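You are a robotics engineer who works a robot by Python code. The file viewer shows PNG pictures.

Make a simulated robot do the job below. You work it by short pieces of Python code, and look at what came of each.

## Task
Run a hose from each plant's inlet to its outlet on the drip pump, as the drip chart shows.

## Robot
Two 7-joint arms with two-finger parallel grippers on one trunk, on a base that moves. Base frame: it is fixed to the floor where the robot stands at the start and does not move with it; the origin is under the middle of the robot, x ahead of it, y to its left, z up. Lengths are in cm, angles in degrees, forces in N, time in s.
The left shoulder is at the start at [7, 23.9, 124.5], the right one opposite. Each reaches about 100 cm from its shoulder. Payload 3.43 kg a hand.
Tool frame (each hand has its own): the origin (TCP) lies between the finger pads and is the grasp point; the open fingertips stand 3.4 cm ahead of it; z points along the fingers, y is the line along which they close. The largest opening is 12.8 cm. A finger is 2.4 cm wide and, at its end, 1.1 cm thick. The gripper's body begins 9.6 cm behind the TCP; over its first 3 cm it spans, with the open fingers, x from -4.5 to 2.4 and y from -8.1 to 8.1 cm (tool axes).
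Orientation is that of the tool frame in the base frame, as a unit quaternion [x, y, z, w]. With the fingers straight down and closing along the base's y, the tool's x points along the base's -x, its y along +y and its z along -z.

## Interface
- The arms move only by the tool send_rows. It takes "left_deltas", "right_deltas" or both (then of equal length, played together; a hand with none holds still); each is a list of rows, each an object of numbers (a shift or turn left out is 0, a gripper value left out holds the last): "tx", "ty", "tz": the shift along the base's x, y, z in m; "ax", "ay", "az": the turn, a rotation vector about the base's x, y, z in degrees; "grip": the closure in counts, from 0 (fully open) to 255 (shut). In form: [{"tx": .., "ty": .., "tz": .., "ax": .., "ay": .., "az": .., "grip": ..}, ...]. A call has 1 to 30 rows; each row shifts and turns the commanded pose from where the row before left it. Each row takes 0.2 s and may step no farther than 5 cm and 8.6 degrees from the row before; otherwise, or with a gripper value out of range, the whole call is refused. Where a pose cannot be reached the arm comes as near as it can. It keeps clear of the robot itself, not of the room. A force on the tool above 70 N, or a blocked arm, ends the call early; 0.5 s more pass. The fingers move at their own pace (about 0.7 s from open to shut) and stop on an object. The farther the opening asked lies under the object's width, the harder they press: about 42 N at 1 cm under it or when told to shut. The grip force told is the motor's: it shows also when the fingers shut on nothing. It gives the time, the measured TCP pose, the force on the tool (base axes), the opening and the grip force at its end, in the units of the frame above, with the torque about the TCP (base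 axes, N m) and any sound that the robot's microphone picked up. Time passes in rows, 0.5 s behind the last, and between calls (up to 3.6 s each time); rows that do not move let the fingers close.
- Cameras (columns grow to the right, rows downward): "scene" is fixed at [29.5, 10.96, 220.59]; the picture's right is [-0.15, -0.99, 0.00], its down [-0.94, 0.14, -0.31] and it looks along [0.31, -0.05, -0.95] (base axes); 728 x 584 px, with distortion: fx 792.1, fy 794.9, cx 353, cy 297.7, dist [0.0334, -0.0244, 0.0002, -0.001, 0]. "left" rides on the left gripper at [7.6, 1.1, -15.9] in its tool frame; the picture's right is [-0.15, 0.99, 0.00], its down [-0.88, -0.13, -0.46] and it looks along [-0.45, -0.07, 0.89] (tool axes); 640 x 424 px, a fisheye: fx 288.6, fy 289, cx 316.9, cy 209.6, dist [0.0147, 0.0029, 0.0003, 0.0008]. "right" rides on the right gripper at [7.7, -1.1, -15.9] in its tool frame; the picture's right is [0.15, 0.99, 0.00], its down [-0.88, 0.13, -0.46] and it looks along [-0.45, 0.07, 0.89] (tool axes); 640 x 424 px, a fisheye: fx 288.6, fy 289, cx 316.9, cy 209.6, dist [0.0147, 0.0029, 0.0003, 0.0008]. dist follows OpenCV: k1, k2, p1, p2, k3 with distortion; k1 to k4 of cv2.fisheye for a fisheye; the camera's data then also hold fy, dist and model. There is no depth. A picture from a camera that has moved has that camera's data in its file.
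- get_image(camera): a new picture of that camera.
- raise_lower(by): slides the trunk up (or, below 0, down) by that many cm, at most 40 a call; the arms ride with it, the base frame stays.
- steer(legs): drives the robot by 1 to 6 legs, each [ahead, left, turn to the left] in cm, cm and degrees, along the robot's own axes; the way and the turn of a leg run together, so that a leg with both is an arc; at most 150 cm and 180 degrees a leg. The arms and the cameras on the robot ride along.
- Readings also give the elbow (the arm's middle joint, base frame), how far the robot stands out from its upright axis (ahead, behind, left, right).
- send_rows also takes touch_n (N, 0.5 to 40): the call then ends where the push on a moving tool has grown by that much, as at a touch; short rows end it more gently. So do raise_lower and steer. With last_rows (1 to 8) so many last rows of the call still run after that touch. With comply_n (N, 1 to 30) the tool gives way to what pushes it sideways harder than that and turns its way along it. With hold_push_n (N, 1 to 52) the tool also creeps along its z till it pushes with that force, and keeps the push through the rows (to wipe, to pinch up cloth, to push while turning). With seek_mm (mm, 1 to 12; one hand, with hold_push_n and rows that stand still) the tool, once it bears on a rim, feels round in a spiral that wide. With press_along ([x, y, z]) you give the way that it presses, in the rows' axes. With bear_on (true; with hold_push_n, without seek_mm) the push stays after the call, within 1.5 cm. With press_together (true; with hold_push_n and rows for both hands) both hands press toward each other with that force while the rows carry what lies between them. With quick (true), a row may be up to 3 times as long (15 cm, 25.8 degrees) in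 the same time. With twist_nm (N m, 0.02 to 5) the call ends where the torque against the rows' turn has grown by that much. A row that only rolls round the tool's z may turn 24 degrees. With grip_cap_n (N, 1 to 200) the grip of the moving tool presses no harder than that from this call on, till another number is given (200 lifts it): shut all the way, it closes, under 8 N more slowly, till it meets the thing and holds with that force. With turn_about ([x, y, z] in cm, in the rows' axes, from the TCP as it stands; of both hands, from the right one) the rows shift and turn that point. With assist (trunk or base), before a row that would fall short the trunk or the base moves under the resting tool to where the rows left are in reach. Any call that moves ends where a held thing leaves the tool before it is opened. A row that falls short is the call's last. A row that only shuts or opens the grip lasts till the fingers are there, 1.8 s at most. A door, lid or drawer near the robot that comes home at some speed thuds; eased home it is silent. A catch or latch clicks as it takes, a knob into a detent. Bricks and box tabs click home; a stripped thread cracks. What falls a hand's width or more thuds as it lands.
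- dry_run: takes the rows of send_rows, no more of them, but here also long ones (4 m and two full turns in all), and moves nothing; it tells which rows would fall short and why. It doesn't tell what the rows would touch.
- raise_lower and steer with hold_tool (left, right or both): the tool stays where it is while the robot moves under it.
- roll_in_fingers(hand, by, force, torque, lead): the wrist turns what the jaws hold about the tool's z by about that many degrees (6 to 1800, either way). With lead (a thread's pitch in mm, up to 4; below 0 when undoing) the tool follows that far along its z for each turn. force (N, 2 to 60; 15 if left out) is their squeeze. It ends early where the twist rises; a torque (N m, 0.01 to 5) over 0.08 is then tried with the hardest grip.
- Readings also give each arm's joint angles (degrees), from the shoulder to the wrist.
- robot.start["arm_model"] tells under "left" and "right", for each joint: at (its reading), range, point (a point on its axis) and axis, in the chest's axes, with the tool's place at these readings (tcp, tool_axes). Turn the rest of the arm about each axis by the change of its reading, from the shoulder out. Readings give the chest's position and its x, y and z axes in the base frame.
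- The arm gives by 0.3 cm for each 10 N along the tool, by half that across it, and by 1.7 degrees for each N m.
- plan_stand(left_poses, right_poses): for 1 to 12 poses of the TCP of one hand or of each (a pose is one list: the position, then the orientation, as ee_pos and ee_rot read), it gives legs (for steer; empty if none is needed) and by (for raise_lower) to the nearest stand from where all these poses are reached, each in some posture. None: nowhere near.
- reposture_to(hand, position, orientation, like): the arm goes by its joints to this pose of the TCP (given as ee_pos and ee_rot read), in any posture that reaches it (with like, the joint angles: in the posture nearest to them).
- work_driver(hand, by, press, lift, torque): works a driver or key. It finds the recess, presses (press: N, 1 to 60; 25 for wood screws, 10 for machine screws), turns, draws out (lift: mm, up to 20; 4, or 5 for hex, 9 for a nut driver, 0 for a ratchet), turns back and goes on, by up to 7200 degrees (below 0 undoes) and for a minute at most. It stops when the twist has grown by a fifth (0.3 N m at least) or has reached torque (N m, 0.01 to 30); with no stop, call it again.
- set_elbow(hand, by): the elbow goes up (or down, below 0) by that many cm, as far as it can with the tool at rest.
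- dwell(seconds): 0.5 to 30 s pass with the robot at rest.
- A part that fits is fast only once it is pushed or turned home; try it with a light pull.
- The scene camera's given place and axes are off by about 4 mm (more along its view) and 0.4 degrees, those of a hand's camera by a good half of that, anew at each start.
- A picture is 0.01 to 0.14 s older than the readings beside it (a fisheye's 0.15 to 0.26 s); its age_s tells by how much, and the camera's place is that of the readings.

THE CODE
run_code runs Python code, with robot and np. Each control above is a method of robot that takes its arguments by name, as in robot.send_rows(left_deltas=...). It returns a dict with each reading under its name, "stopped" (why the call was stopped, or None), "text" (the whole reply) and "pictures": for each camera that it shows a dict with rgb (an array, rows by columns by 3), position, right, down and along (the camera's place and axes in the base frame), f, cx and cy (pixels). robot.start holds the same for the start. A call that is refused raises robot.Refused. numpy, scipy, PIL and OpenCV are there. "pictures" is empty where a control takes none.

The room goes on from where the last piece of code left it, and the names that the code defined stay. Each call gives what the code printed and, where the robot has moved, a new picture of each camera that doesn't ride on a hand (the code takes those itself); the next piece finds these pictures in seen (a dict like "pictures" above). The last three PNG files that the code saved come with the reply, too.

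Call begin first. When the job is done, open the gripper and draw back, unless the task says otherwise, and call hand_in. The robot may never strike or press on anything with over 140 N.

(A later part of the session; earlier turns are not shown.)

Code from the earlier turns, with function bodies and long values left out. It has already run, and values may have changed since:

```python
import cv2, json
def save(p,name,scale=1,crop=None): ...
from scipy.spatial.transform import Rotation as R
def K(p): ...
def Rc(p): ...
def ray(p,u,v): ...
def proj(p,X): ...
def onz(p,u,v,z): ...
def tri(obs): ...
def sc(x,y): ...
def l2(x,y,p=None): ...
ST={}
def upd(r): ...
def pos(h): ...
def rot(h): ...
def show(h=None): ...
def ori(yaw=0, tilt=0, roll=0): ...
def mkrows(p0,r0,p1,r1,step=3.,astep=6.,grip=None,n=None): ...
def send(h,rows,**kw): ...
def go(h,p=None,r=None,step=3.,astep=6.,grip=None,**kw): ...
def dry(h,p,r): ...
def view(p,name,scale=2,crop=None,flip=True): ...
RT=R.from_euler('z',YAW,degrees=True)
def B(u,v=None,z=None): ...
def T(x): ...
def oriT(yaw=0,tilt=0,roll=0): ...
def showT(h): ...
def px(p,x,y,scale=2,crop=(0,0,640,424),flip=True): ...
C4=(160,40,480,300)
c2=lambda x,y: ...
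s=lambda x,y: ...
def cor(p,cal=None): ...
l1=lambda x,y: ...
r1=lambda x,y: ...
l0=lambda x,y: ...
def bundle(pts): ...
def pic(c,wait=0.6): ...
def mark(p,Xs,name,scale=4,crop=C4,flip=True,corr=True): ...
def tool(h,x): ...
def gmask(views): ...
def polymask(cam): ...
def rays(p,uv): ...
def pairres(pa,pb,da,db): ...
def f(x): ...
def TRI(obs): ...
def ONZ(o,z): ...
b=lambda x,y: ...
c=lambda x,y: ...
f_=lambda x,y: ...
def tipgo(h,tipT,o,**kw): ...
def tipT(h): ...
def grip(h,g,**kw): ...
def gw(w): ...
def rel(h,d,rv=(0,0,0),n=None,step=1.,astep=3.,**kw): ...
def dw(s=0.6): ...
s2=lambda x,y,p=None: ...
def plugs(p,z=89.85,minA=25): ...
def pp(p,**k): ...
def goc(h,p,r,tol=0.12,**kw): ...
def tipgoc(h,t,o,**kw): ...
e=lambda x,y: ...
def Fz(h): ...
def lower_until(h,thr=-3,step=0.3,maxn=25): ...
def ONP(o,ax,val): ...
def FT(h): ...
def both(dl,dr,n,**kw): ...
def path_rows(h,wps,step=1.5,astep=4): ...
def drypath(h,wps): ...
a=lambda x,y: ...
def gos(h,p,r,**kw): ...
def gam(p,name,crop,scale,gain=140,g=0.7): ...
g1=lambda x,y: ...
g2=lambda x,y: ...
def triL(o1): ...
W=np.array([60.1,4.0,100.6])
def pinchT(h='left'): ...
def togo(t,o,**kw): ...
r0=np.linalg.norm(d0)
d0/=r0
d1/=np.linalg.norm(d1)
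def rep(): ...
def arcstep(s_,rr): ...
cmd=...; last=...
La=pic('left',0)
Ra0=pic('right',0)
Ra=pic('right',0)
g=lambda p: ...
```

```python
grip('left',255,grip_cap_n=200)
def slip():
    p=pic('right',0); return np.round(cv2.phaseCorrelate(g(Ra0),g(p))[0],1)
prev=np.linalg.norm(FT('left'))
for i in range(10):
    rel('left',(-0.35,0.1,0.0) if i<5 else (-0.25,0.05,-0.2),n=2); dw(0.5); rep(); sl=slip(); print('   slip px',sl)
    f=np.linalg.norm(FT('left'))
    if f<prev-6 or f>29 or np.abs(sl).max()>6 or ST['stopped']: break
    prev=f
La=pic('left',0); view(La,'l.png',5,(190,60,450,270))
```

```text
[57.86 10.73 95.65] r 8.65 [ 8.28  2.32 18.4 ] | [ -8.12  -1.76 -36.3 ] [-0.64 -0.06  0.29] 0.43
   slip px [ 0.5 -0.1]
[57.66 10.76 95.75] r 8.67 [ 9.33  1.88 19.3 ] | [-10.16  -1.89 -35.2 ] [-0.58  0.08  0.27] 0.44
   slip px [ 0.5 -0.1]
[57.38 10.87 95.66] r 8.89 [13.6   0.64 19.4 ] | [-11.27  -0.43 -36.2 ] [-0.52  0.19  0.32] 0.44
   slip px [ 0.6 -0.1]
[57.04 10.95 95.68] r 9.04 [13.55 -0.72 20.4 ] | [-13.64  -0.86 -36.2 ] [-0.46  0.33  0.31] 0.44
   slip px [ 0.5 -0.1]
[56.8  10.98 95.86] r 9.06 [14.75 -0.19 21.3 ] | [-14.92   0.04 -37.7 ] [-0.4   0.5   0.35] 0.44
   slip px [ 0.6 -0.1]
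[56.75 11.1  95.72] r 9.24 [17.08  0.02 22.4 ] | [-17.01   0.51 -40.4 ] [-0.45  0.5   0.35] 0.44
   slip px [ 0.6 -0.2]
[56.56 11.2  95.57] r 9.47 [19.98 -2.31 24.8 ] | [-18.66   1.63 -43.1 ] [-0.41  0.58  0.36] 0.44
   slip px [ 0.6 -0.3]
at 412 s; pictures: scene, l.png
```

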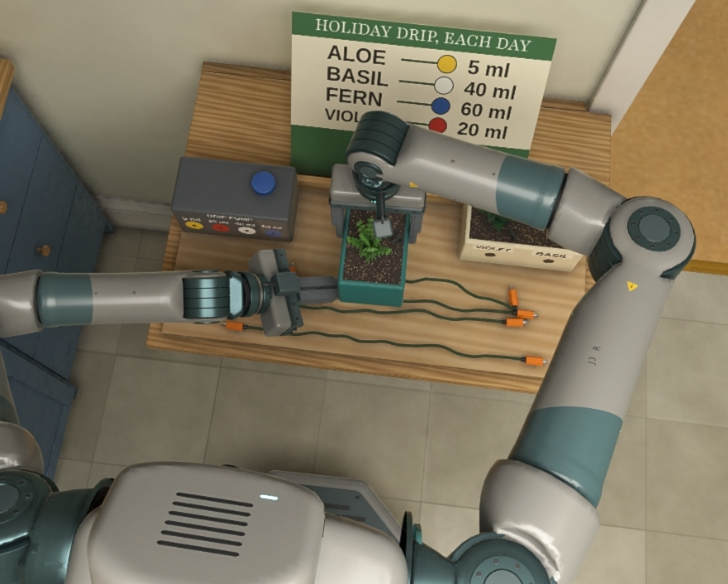

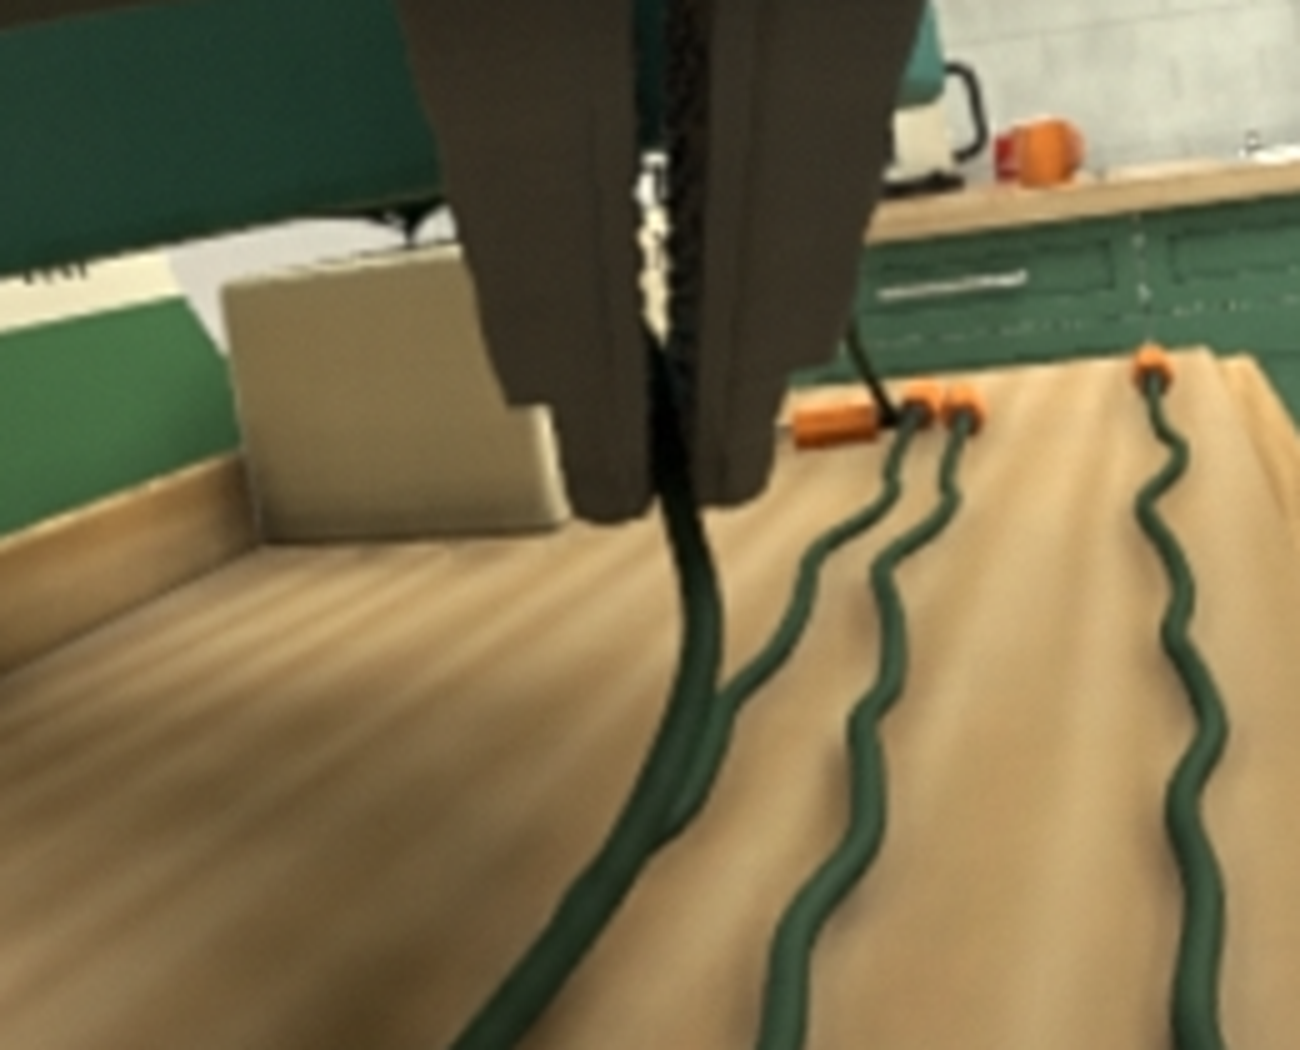

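```python
rel('left',(2.0,0.3,2.2),step=0.5); dw(0.5); rep()
if np.linalg.norm(FT('left'))>3:
    f=FT('left'); rel('left',f/np.linalg.norm(f)*min(1.0,0.09*np.linalg.norm(f)),step=0.5); dw(0.5); rep()
grip('left',gw(1.2)); grip('left',gw(8)); 
rel('right',(0,0,2),step=1)
ok=gos('left',B(55,15,97),oriT(-62,74),step=1,astep=2.5,touch_n=5,grip=0); showT('left')
La=pic('left'); LA3=La; print(T(La['position'])); view(La,'l.png',5,(190,60,450,270))
```

```text
[57.79 11.47 96.59] r 8.79 [ 5.09 -1.22  4.9 ] | [ -4.45   0.77 -21.3 ] [-0.06  0.24  0.08] 0.44
[58.03 11.42 96.86] r 8.56 [ 1.26 -0.08 -0.3 ] | [ -1.49  -0.61 -16.  ] [-0.01  0.17  0.07] 0.44
left T [54.82 14.82 97.03] z [ 0.45 -0.85 -0.28] x [-0.13  0.25 -0.96] F [-0.45  0.5  -0.1 ] Tq [0.01 0.01 0.  ] w 12.75 gf 0.0 
   q [28.6, 39.9, -70.6, 115.2, -165.4, 14.6, -153.9] elbT [ 29.45  65.48 108.19] 
[47.5  30.74 94.02]
at 422 s; pictures: scene, l.png
```

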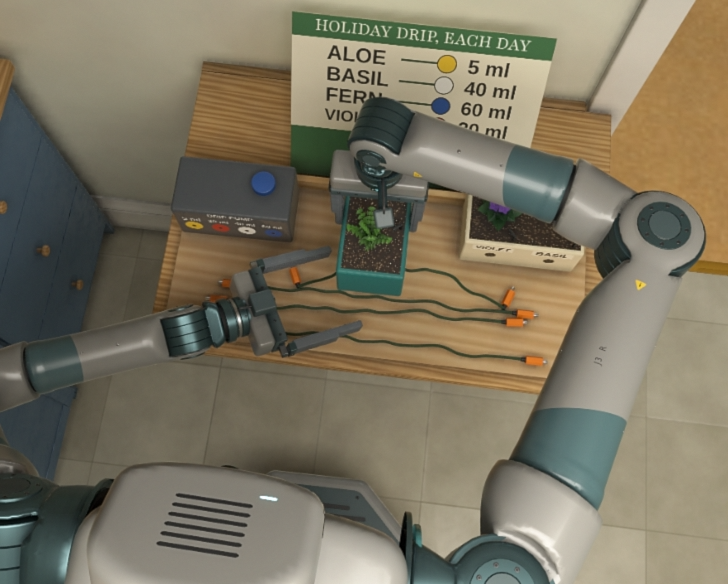

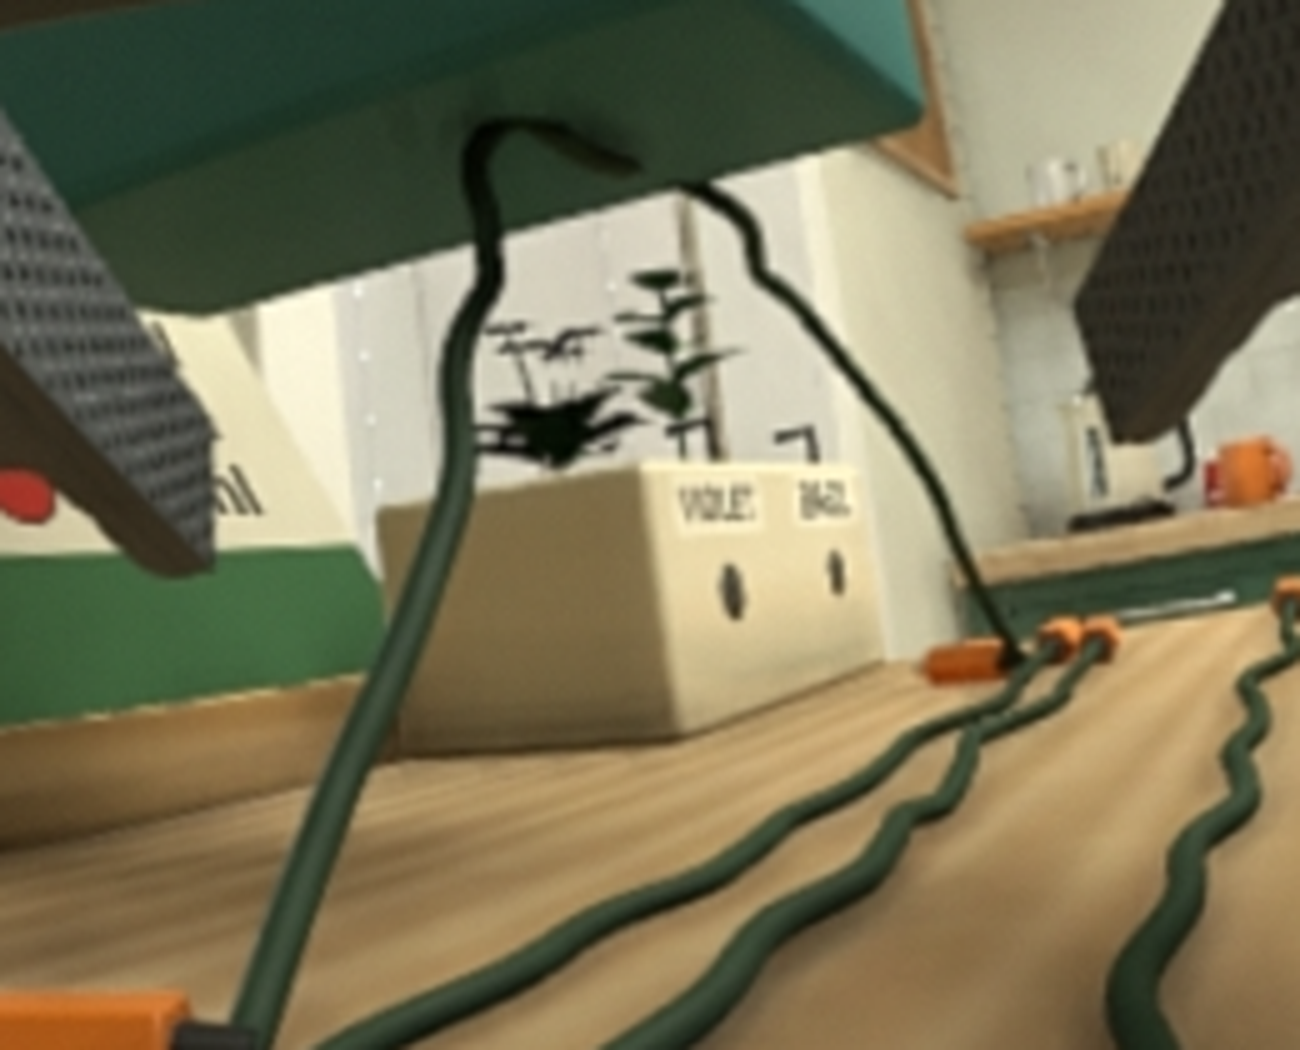

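```python
gam(La,'l.png',(295,215,375,262),16,gain=110,g=0.8)
g3=lambda x,y:px(LA3,x,y,5,(190,60,450,270))
showT('right')
print('corner',ONP(g3(922,120),1,2.9), ONP(g3(205,315),1,2.9))
zb=ONP(g3(922,120),1,2.9)[2]
for xy in [(485,135),(510,122),(560,130),(600,155),(640,165),(680,185)]: print(xy,ONP(g3(*xy),2,zb),ONP(g3(*xy),2,zb-0.25))
```

```text
right T [ 63.88   7.94 111.17] z [ 0.01 -0.   -1.  ] x [-1.    0.   -0.01] F [  0.33  -0.84 -16.7 ] Tq [-0.03 -0.04 -0.01] w 10.2 gf 41.6 
   q [86.3, 26.6, -89.7, 102.5, -94.4, 89.4, -103.8] elbT [ 51.44 -23.79 135.29] 
corner [ 53.86   2.9  102.18] [ 73.15   2.9  102.07]
(485, 135) [ 60.36   9.   102.18] [ 59.97   9.66 101.93]
(510, 122) [ 59.67   9.26 102.18] [ 59.3    9.91 101.93]
(560, 130) [ 59.29   8.13 102.18] [ 58.93   8.82 101.93]
(600, 155) [ 59.54   6.12 102.18] [ 59.17   6.87 101.93]
(640, 165) [ 59.31   4.82 102.18] [ 58.95   5.61 101.93]
(680, 185) [ 59.41   2.7  102.18] [ 59.04   3.55 101.93]
at 422 s; pictures: l.png
```

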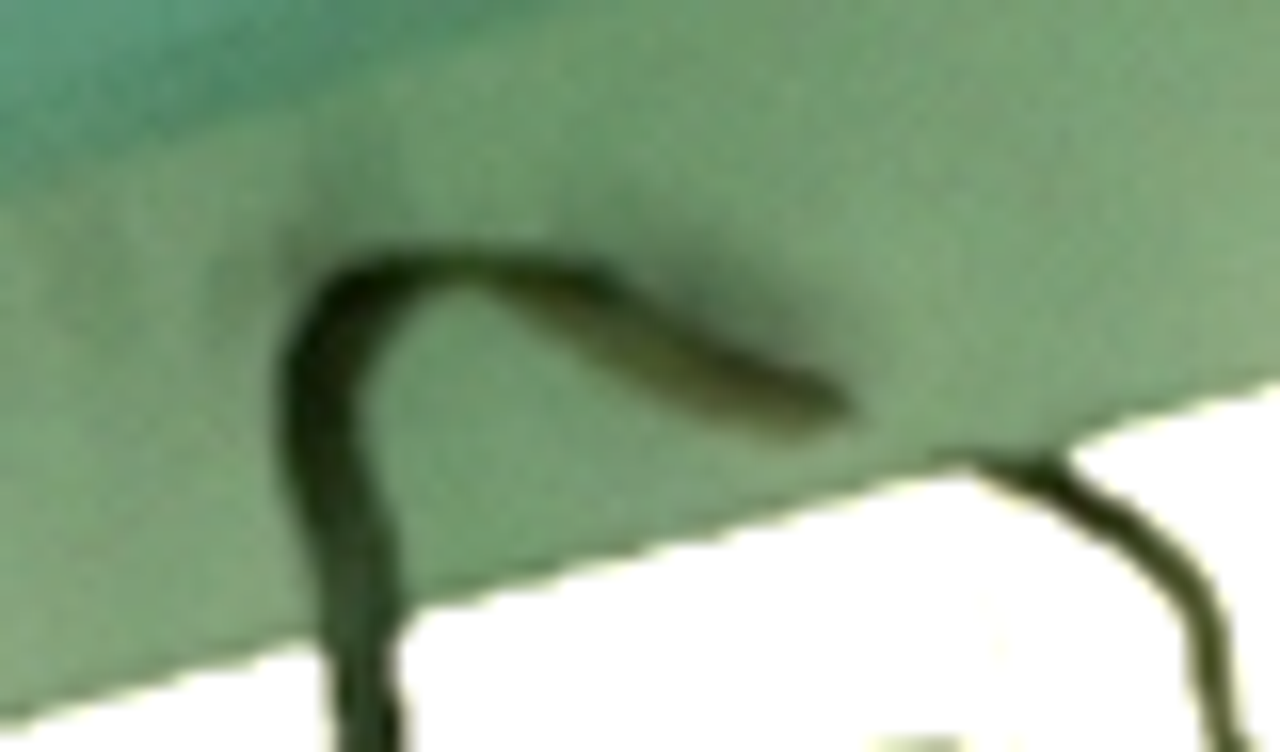

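```python
def teal(a_,b_,h_): return tool('right',[10-a_,b_-5.1,9.0-h_])
mark(LA3,[teal(0,0,0),teal(20,0,0),teal(0,10.2,0),teal(5.4,3.6,-0.1),teal(5.4,6.3,0),teal(5.4,0,0)],'l0.png',5,(190,60,450,270))
gos('left',B(52,22,98),oriT(-62,68),step=1.5,astep=3,touch_n=5)
tipgo('right',(63.5,5,106),oriT(25,0,24),step=1,astep=2.5); dw(0.5); showT('right')
def lori(pitch=8,rho=12):
    Mr=rot('right').as_matrix(); a_,b_,h_=-Mr[:,0],Mr[:,1],-Mr[:,2]; p_=np.radians(pitch); q_=np.radians(rho)
    z=-b_*np.cos(p_)+h_*np.sin(p_); x_=-h_*np.cos(p_)-b_*np.sin(p_); y=np.cross(z,x_)
    y2=y*np.cos(q_)+x_*np.sin(q_); x2=x_*np.cos(q_)-y*np.sin(q_)
    return R.from_matrix(np.array([x2,y2,z]).T)
def lpose(a_,b_,h_,w,o): return teal(a_,b_,h_)-o.apply([-1.2,w/2,3.4])
OL=lori(); print((RT.inv()*OL).as_matrix())
for args in [(7.5,11,-2.5,9),(6,3,0,6.6)]:
    P=lpose(*args,OL); print(T(P),'cam',T(P+OL.apply([7.6,1.1,-15.9])),dry('left',P,OL))
La=pic('left'); mark(La,[teal(0,0,0),teal(20,0,0),teal(0,10.2,0),teal(5.4,3.6,-0.1),teal(5.4,6.3,0),teal(5.4,0,0)],'l.png',5,(190,60,450,270))
```

```text
right T [ 64.04   3.49 109.13] z [-0.17  0.37 -0.91] x [-0.91 -0.42 -0.  ] F [ -0.17  -0.15 -17.1 ] Tq [-0.21 -0.13  0.  ] w 10.2 gf 41.8 
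   q [76.3, 38.4, -80.4, 96.8, -80.5, 79.2, -148.9] elbT [ 46.37 -31.94 130.13] 
[[-0.3   0.86  0.4 ]
 [ 0.16  0.46 -0.87]
 [-0.94 -0.2  -0.27]]
[ 51.94  12.64 101.69] cam [44.18 28.21 98.66] every row is in reach
[ 55.11   5.01 100.5 ] cam [47.36 20.58 97.47] every row is in reach
at 430 s; pictures: scene, l0.png, l.png
```

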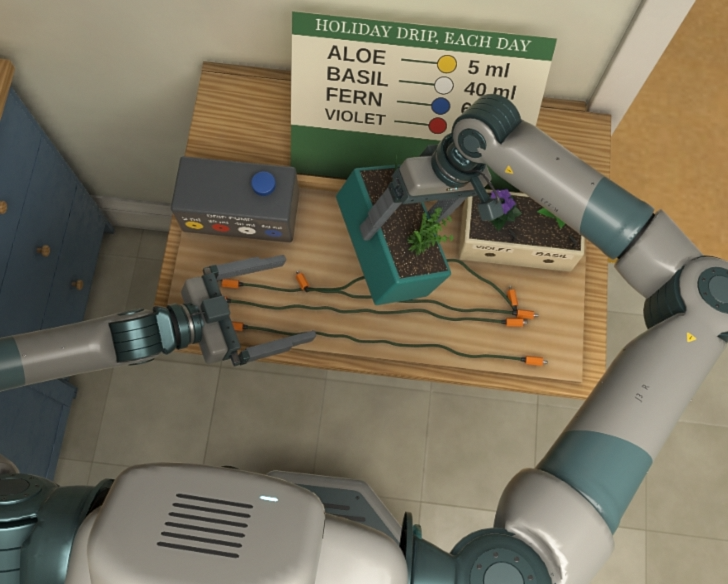

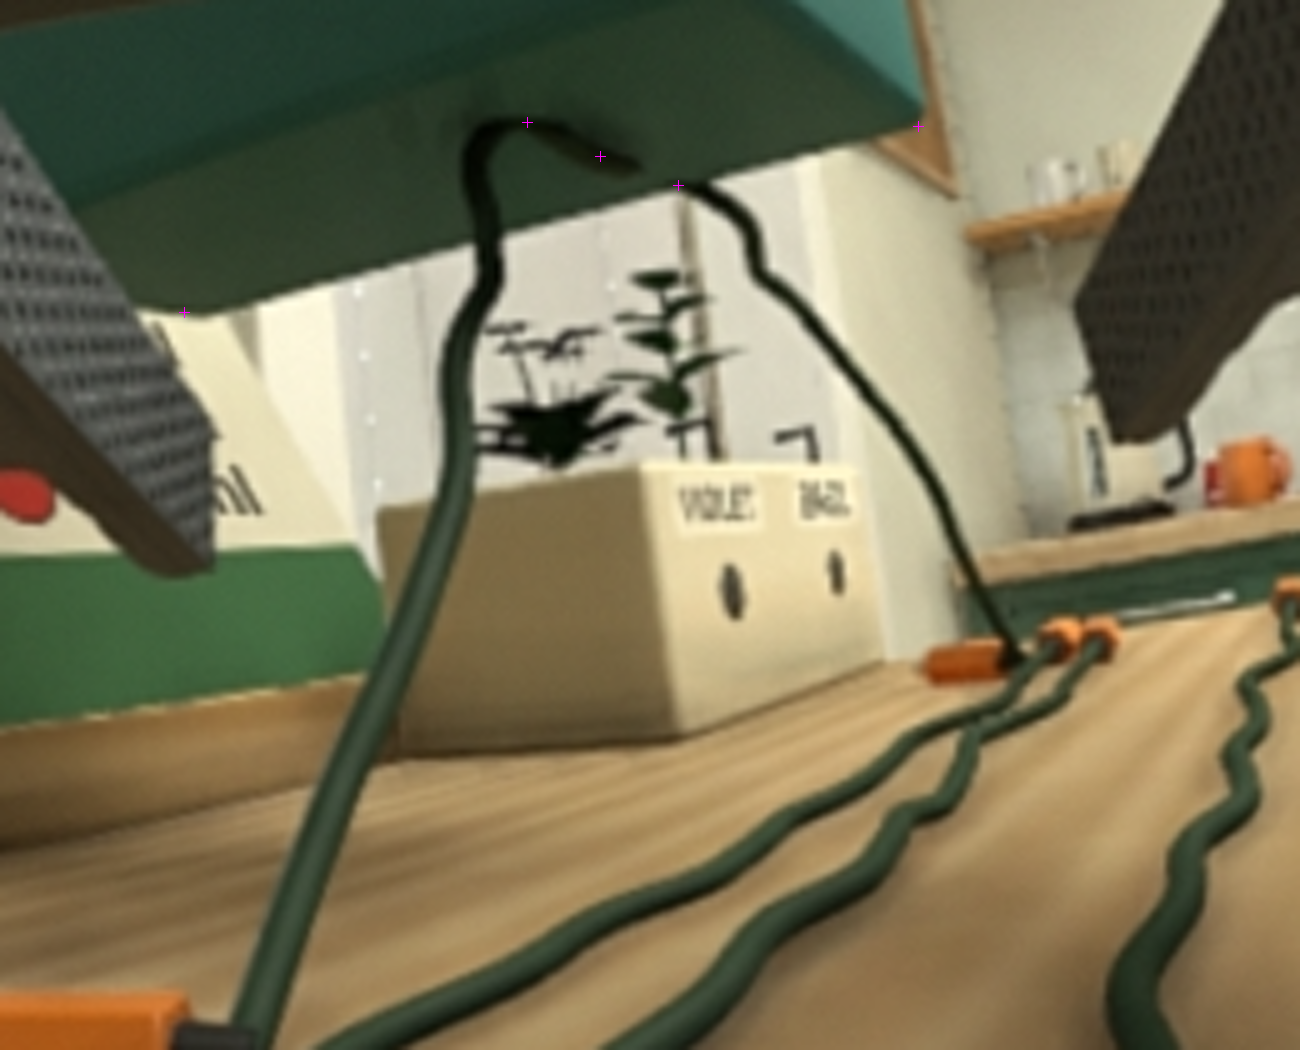

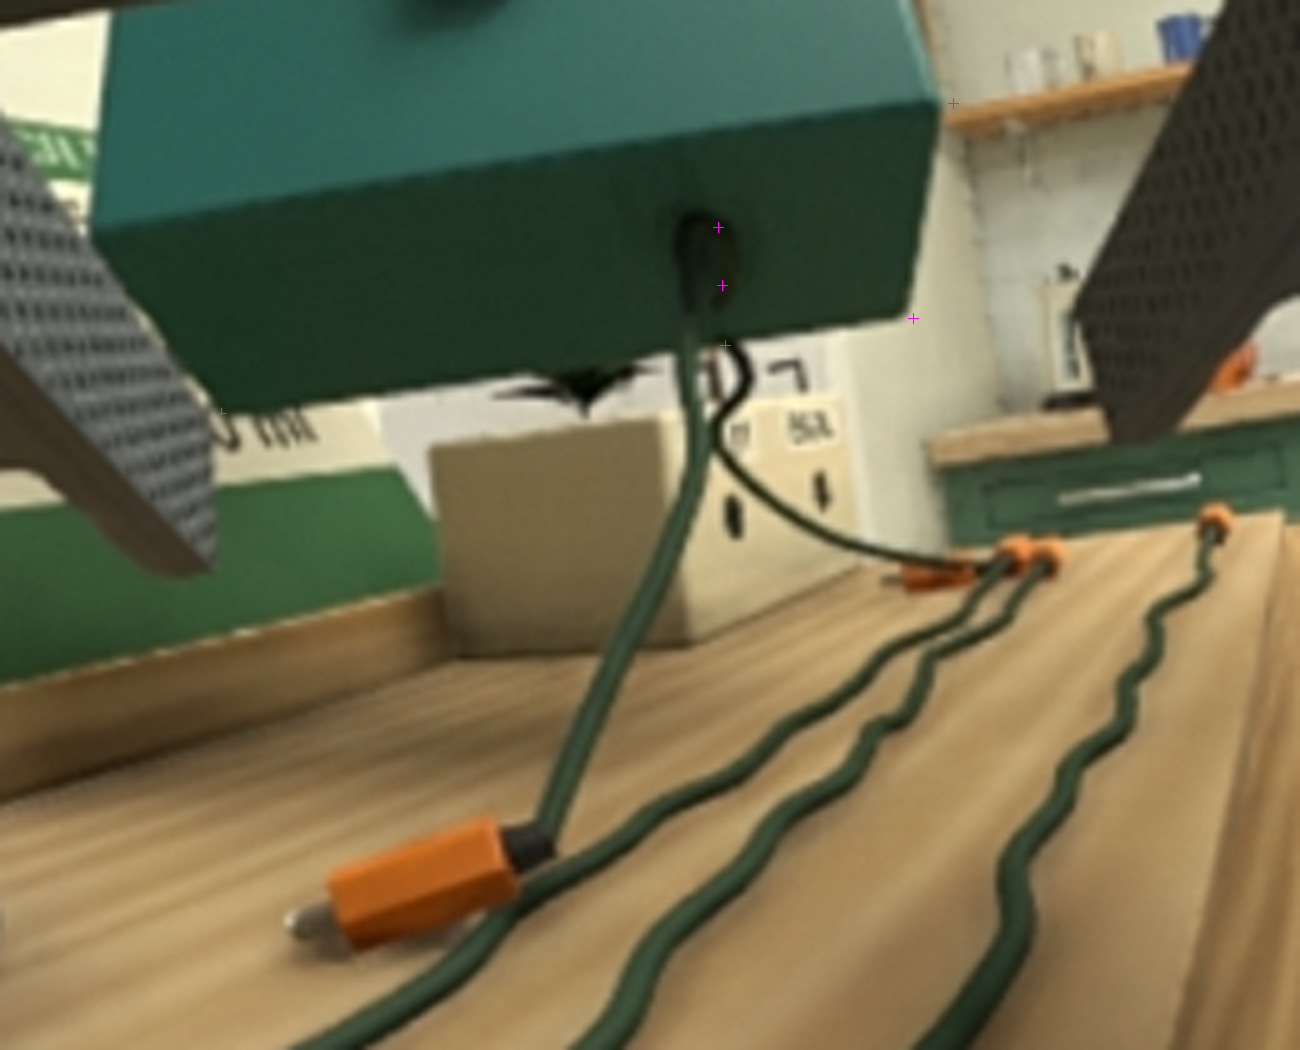

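```python
OL=lori()
ok=gos('left',lpose(7.6,12,-2.0,9,OL),OL,step=1,astep=3,grip=gw(9),touch_n=4)
ok=ok and gos('left',lpose(7.4,3.0,-0.7,9,OL),OL,step=1,touch_n=4)
def inteal(x): 
    q=rot('right').inv().apply(x-pos('right')); return np.array([10-q[0],q[1]+5.1,9.0-q[2]])
def corners():
    w=ST['left_width']; return inteal(tool('left',[-1.2,w/2,3.4])),inteal(tool('left',[-1.2,-w/2,3.4]))
def tdir(d): return RT.inv().apply(rot('right').apply([-d[0],d[1],-d[2]]))
def Fteal(h): 
    q=rot('right').inv().apply(ST[h+'_force']); return np.array([-q[0],q[1],-q[2]])
print(ok,corners())
if ok:
    rel('left',tdir((0,0,1.2)),step=0.12,touch_n=2.5); dw(0.5); print(corners(),Fteal('left'))
La=pic('left',0); view(La,'l.png',6,(220,70,430,240))
```

```text
True (array([ 7.4 ,  3.03, -0.48]), array([-1.35,  3.24,  1.36]))
stopped: stopped in row 9 (left hand): the force on the tool changed by as much as was asked; the commanded pose now lies on the row's line, as far along as the tool got
(array([7.52, 3.05, 0.09]), array([-1.22,  3.24,  1.95])) [ 0.65 -0.9  -1.24]
at 441 s; pictures: scene, l.png
```

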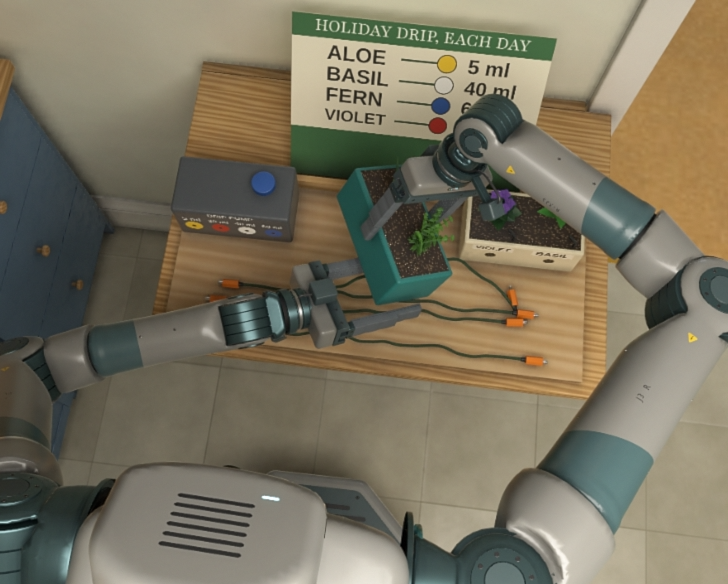

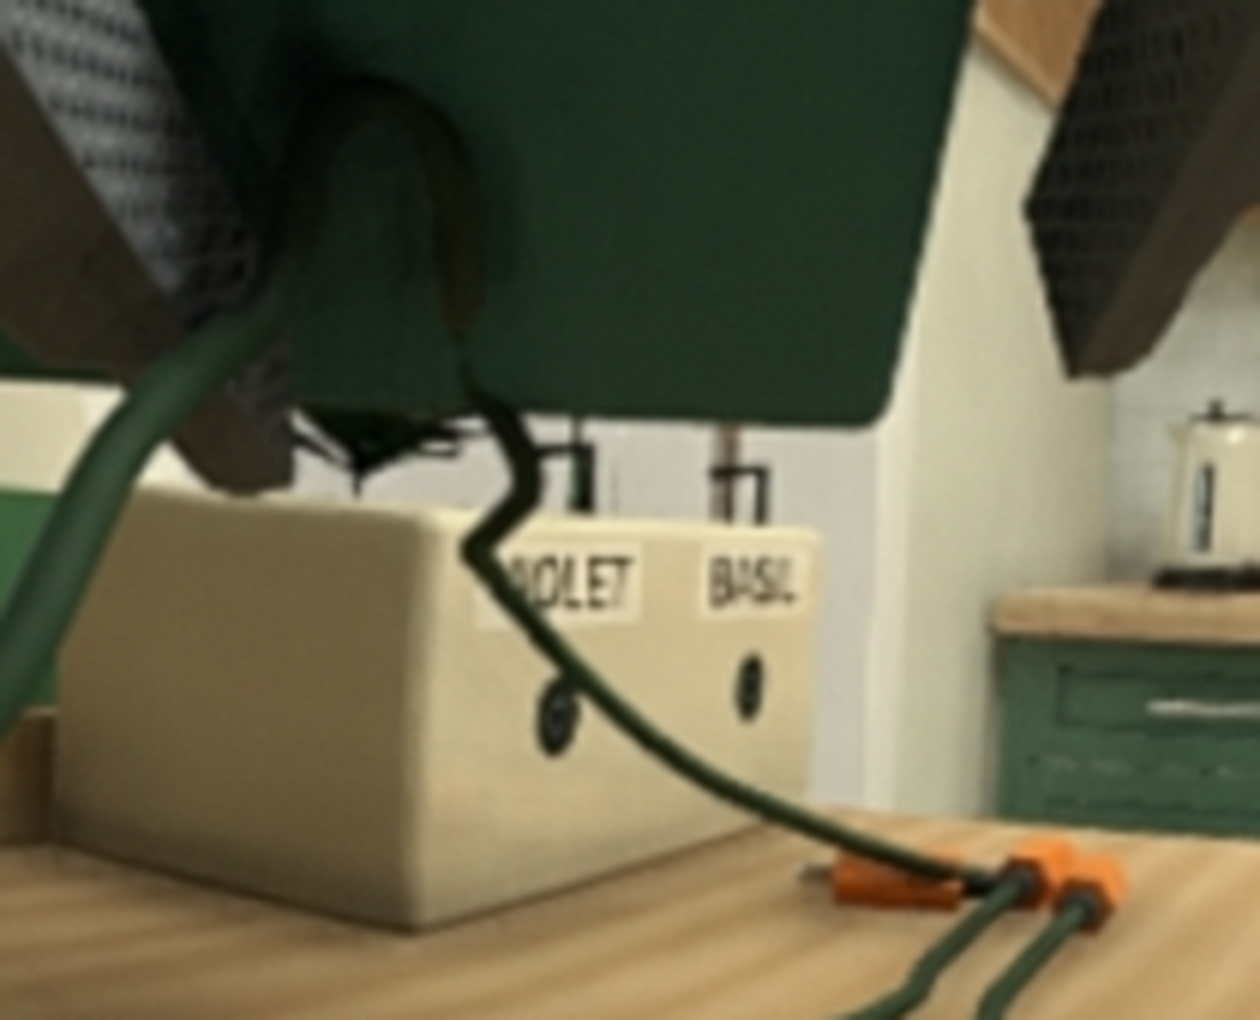

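```python
def onteal(o,h_=0):
    q=cor(o[0]); c,d=ray(q,o[1],o[2]); c1=inteal(c); d1=inteal(c+d)-c1; return c1+d1*(h_-c1[2])/d1[2]
g4=lambda x,y:px(La,x,y,6,(220,70,430,240))
for xy in [(320,130),(370,88),(420,120),(450,200),(460,290),(462,345),(475,400),(890,420),(970,20),(288,345)]: print(xy,onteal(g4(*xy),0.05),onteal(g4(*xy),-0.15))
gam(La,'l.png',(325,165,405,240),14,gain=70,g=0.9)
```

```text
(320, 130) [6.73 6.49 0.05] [ 6.65  6.76 -0.15]
(370, 88) [6.09 7.24 0.05] [ 6.02  7.5  -0.15]
(420, 120) [5.64 6.74 0.05] [ 5.57  7.01 -0.15]
(450, 200) [5.47 5.32 0.05] [ 5.42  5.62 -0.15]
(460, 290) [5.55 3.44 0.05] [ 5.49  3.77 -0.15]
(462, 345) [5.67 2.12 0.05] [ 5.6   2.48 -0.15]
(475, 400) [5.64 0.66 0.05] [ 5.58  1.05 -0.15]
(890, 420) [0.22 0.75 0.05] [ 0.26  1.14 -0.15]
(970, 20) [0.32 8.73 0.05] [ 0.37  8.96 -0.15]
(288, 345) [7.95 1.81 0.05] [ 7.85  2.18 -0.15]
at 441 s; pictures: l.png
```

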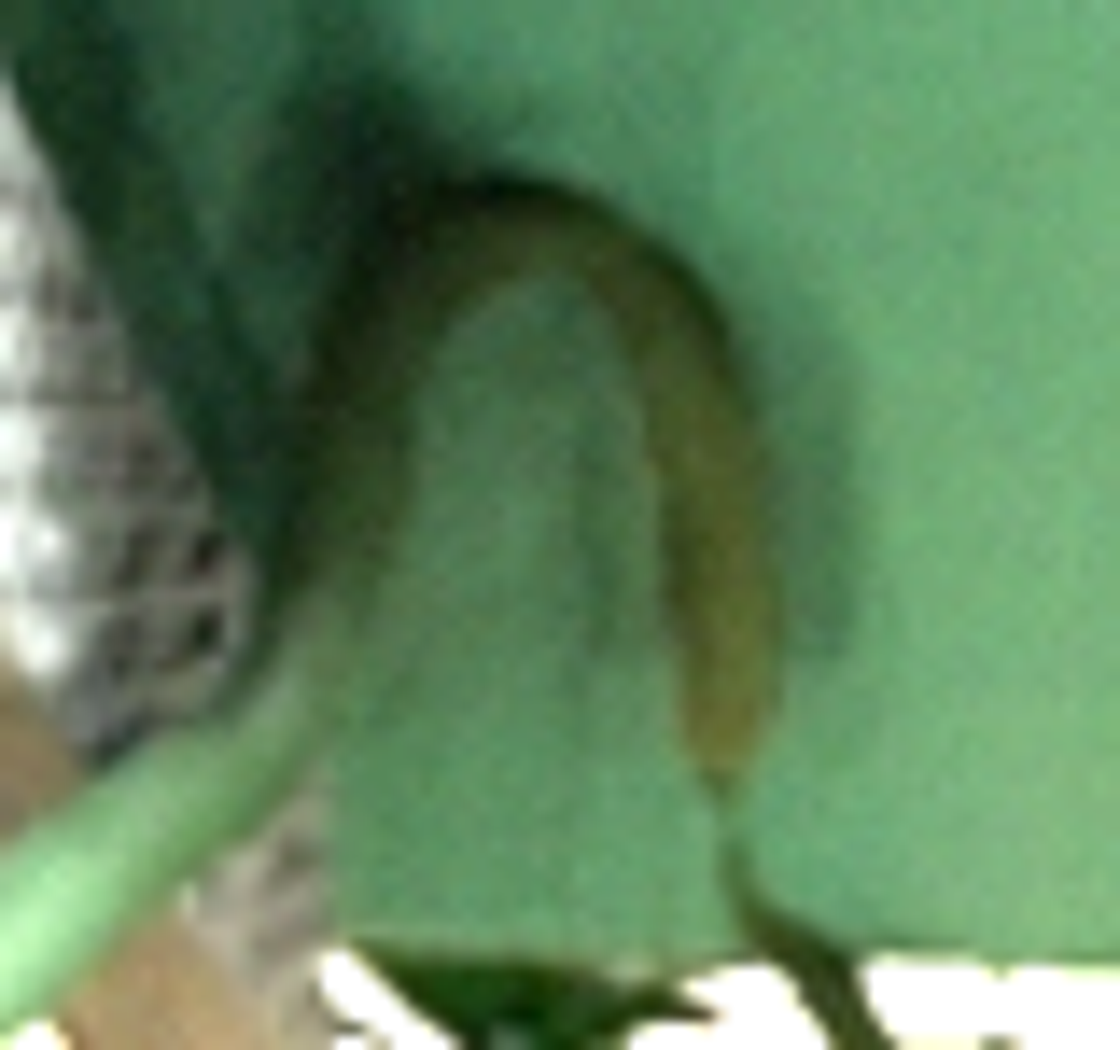

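```python
def repq(): print(corners(),'w',ST['left_width'],'gf',ST['left_grip_force'],'FL',Fteal('left'),'TqR',RT.inv().apply(ST['right_ft_torque']),'slip',slip())
Ra0=pic('right',0)
rel('left',tdir((-0.05,0.5,-0.15)),n=3,grip=None) if False else None
rows=mkrows(np.zeros(3),R.identity(),RT.apply(tdir((-0.05,0.5,-0.13))),R.identity(),n=3,grip=gw(7.5)); send('left',rows); dw(0.5); repq()
rows=mkrows(np.zeros(3),R.identity(),RT.apply(tdir((0,0,-0.08))),R.identity(),n=3,grip=gw(6.3)); send('left',rows); dw(0.5); repq()
La=pic('left',0); gam(La,'l.png',(270,130,400,240),9,gain=90,g=0.8)
```

```text
(array([6.63, 3.4 , 0.06]), array([-0.7 ,  3.63,  1.62])) w 7.5 gf 0.2 FL [ 0.31 -0.92 -0.69] TqR [-0.17 -0.09  0.01] slip [0.5 0. ]
(array([6.16, 3.61, 0.03]), array([-0.11,  3.78,  1.29])) w 6.4 gf 1.1 FL [ 2.11  0.04 -0.99] TqR [-0.23  0.12  0.15] slip [0.5 0.1]
at 445 s; pictures: scene, l.png
```

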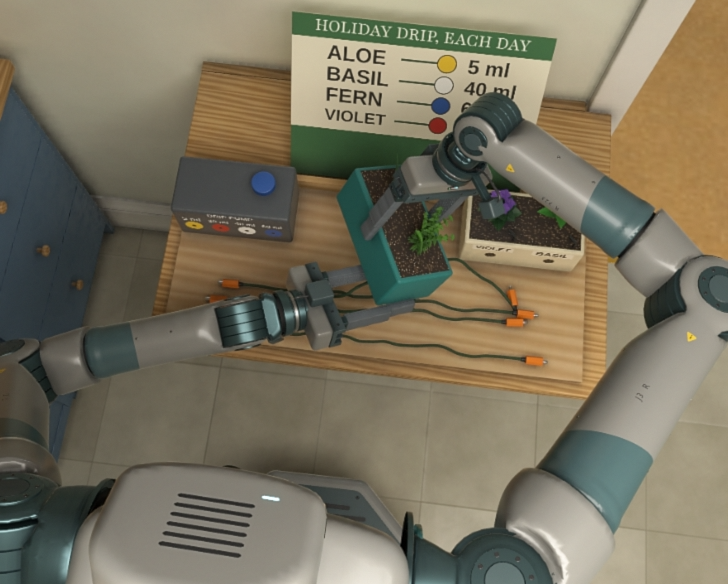

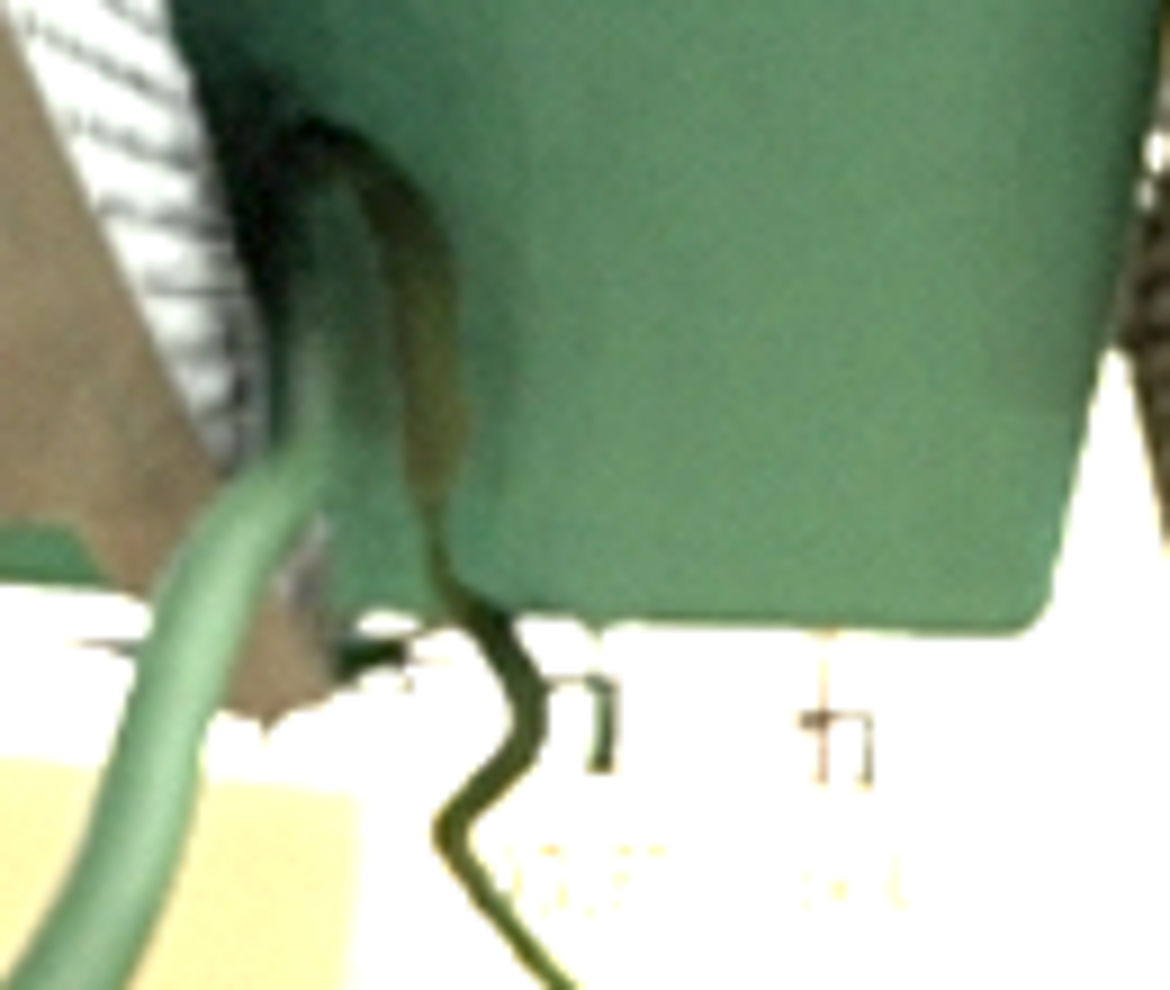

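```python
grip('left',gw(4.0),grip_cap_n=20); dw(0.5); repq()
La=pic('left',0); gam(La,'l.png',(270,130,400,240),9,gain=110,g=0.8)
if np.abs(Fteal('left')).max()<12 and ST['left_width']>4.5:
    grip('left',gw(4.0),grip_cap_n=200); dw(0.8); repq()
    La=pic('left',0); gam(La,'l2.png',(270,130,400,240),9,gain=110,g=0.8)
```

```text
(array([5.4 , 3.59, 0.03]), array([-0.09,  3.77,  1.23])) w 5.62 gf 19.5 FL [-2.77 -0.45 -2.4 ] TqR [-0.06 -0.21 -0.08] slip [0.5 0. ]
(array([5.25, 3.68, 0.12]), array([-0.12,  3.86,  1.28])) w 5.5 gf 38.6 FL [-4.79  0.55 -3.06] TqR [-0.16 -0.17  0.03] slip [0.5 0. ]
at 456 s; pictures: scene, l.png, l2.png
```

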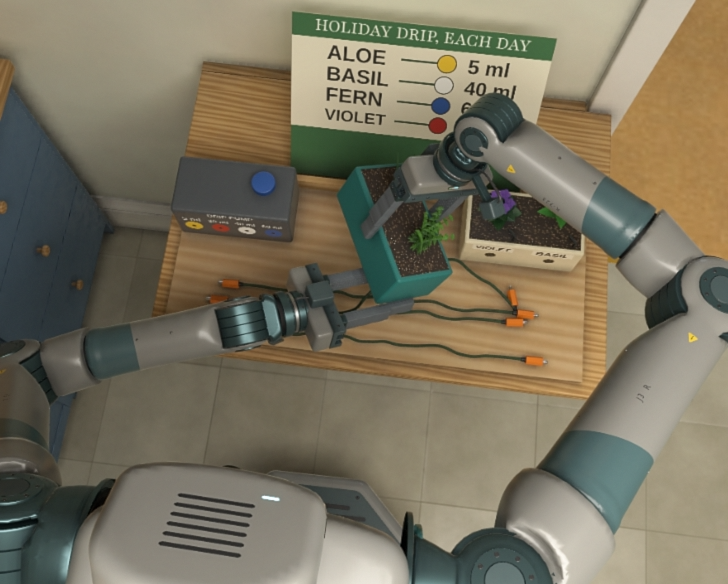

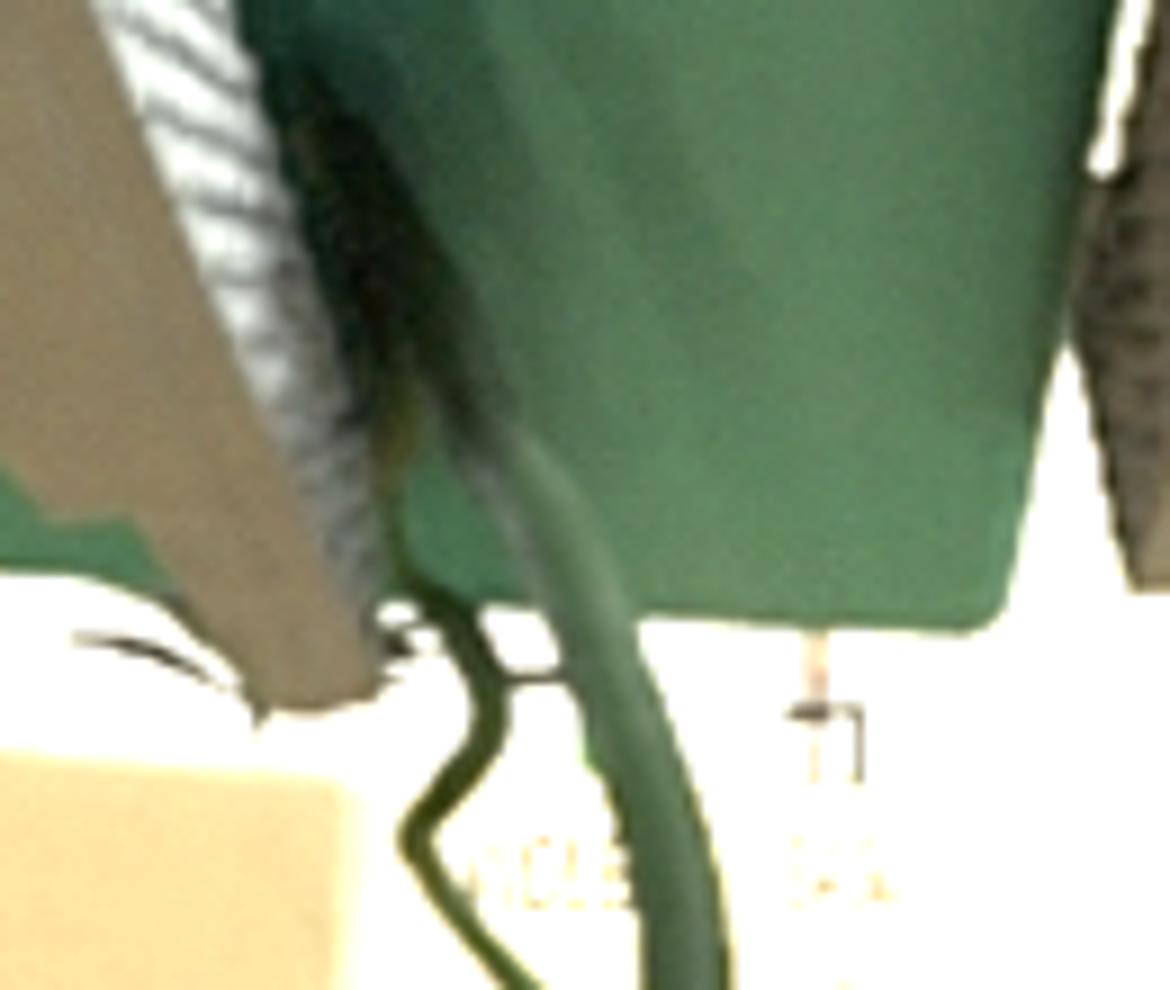

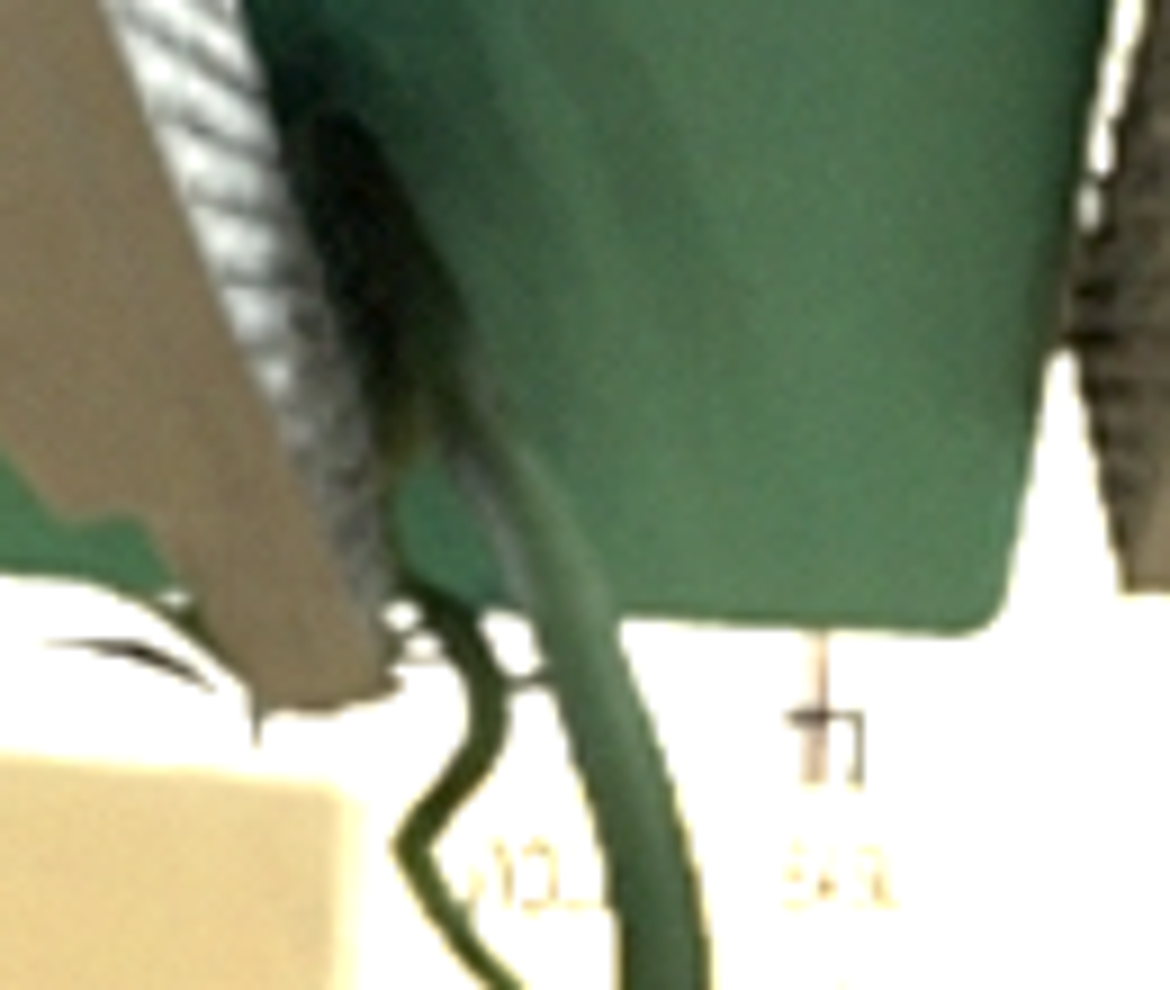

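```python
axb=tdir((0,1,0))
def rollL(deg,d=(0,0,0)):
    # turn about the planter's b axis through the near finger's contact
    piv=tool('left',[-1.2,-ST['left_width']/2,2.4]); Rr=R.from_rotvec(RT.apply(axb)*deg,degrees=True)
    dp=piv+Rr.apply(pos('left')-piv)-pos('left')
    rel('left',RT.inv().apply(dp)+tdir(d),axb*deg,n=3); dw(0.5); repq()
for i in range(4):
    rollL(1.5,(-0.06,0,0))
    if ST['left_width']<5.0 or abs(Fteal('left')[2])>15 or np.abs(slip()).max()>3: break
La=pic('left',0); gam(La,'l.png',(270,130,400,240),9,gain=110,g=0.8)
```

```text
(array([5.3 , 3.5 , 0.01]), array([-0.08,  3.67,  1.17])) w 5.5 gf 37.3 FL [-4.85 -1.97 -1.76] TqR [-0.25  0.09 -0.08] slip [0.5 0. ]
(array([5.23, 3.6 , 0.14]), array([-0.11,  3.76,  1.35])) w 5.47 gf 37.6 FL [-5.38  0.17 -2.2 ] TqR [-0.36  0.31  0.17] slip [0.5 0.1]
(array([5.31, 3.62, 0.05]), array([-0.02,  3.8 ,  1.29])) w 5.48 gf 36.3 FL [-5.35  0.42 -1.93] TqR [-0.39  0.57  0.27] slip [0.5 0.1]
(array([ 5.23,  3.41, -0.03]), array([-0.09,  3.57,  1.27])) w 5.48 gf 35.7 FL [-4.98  0.29 -0.57] TqR [-0.37  0.78  0.33] slip [0.4 0.6]
at 472 s; pictures: scene, l.png
```

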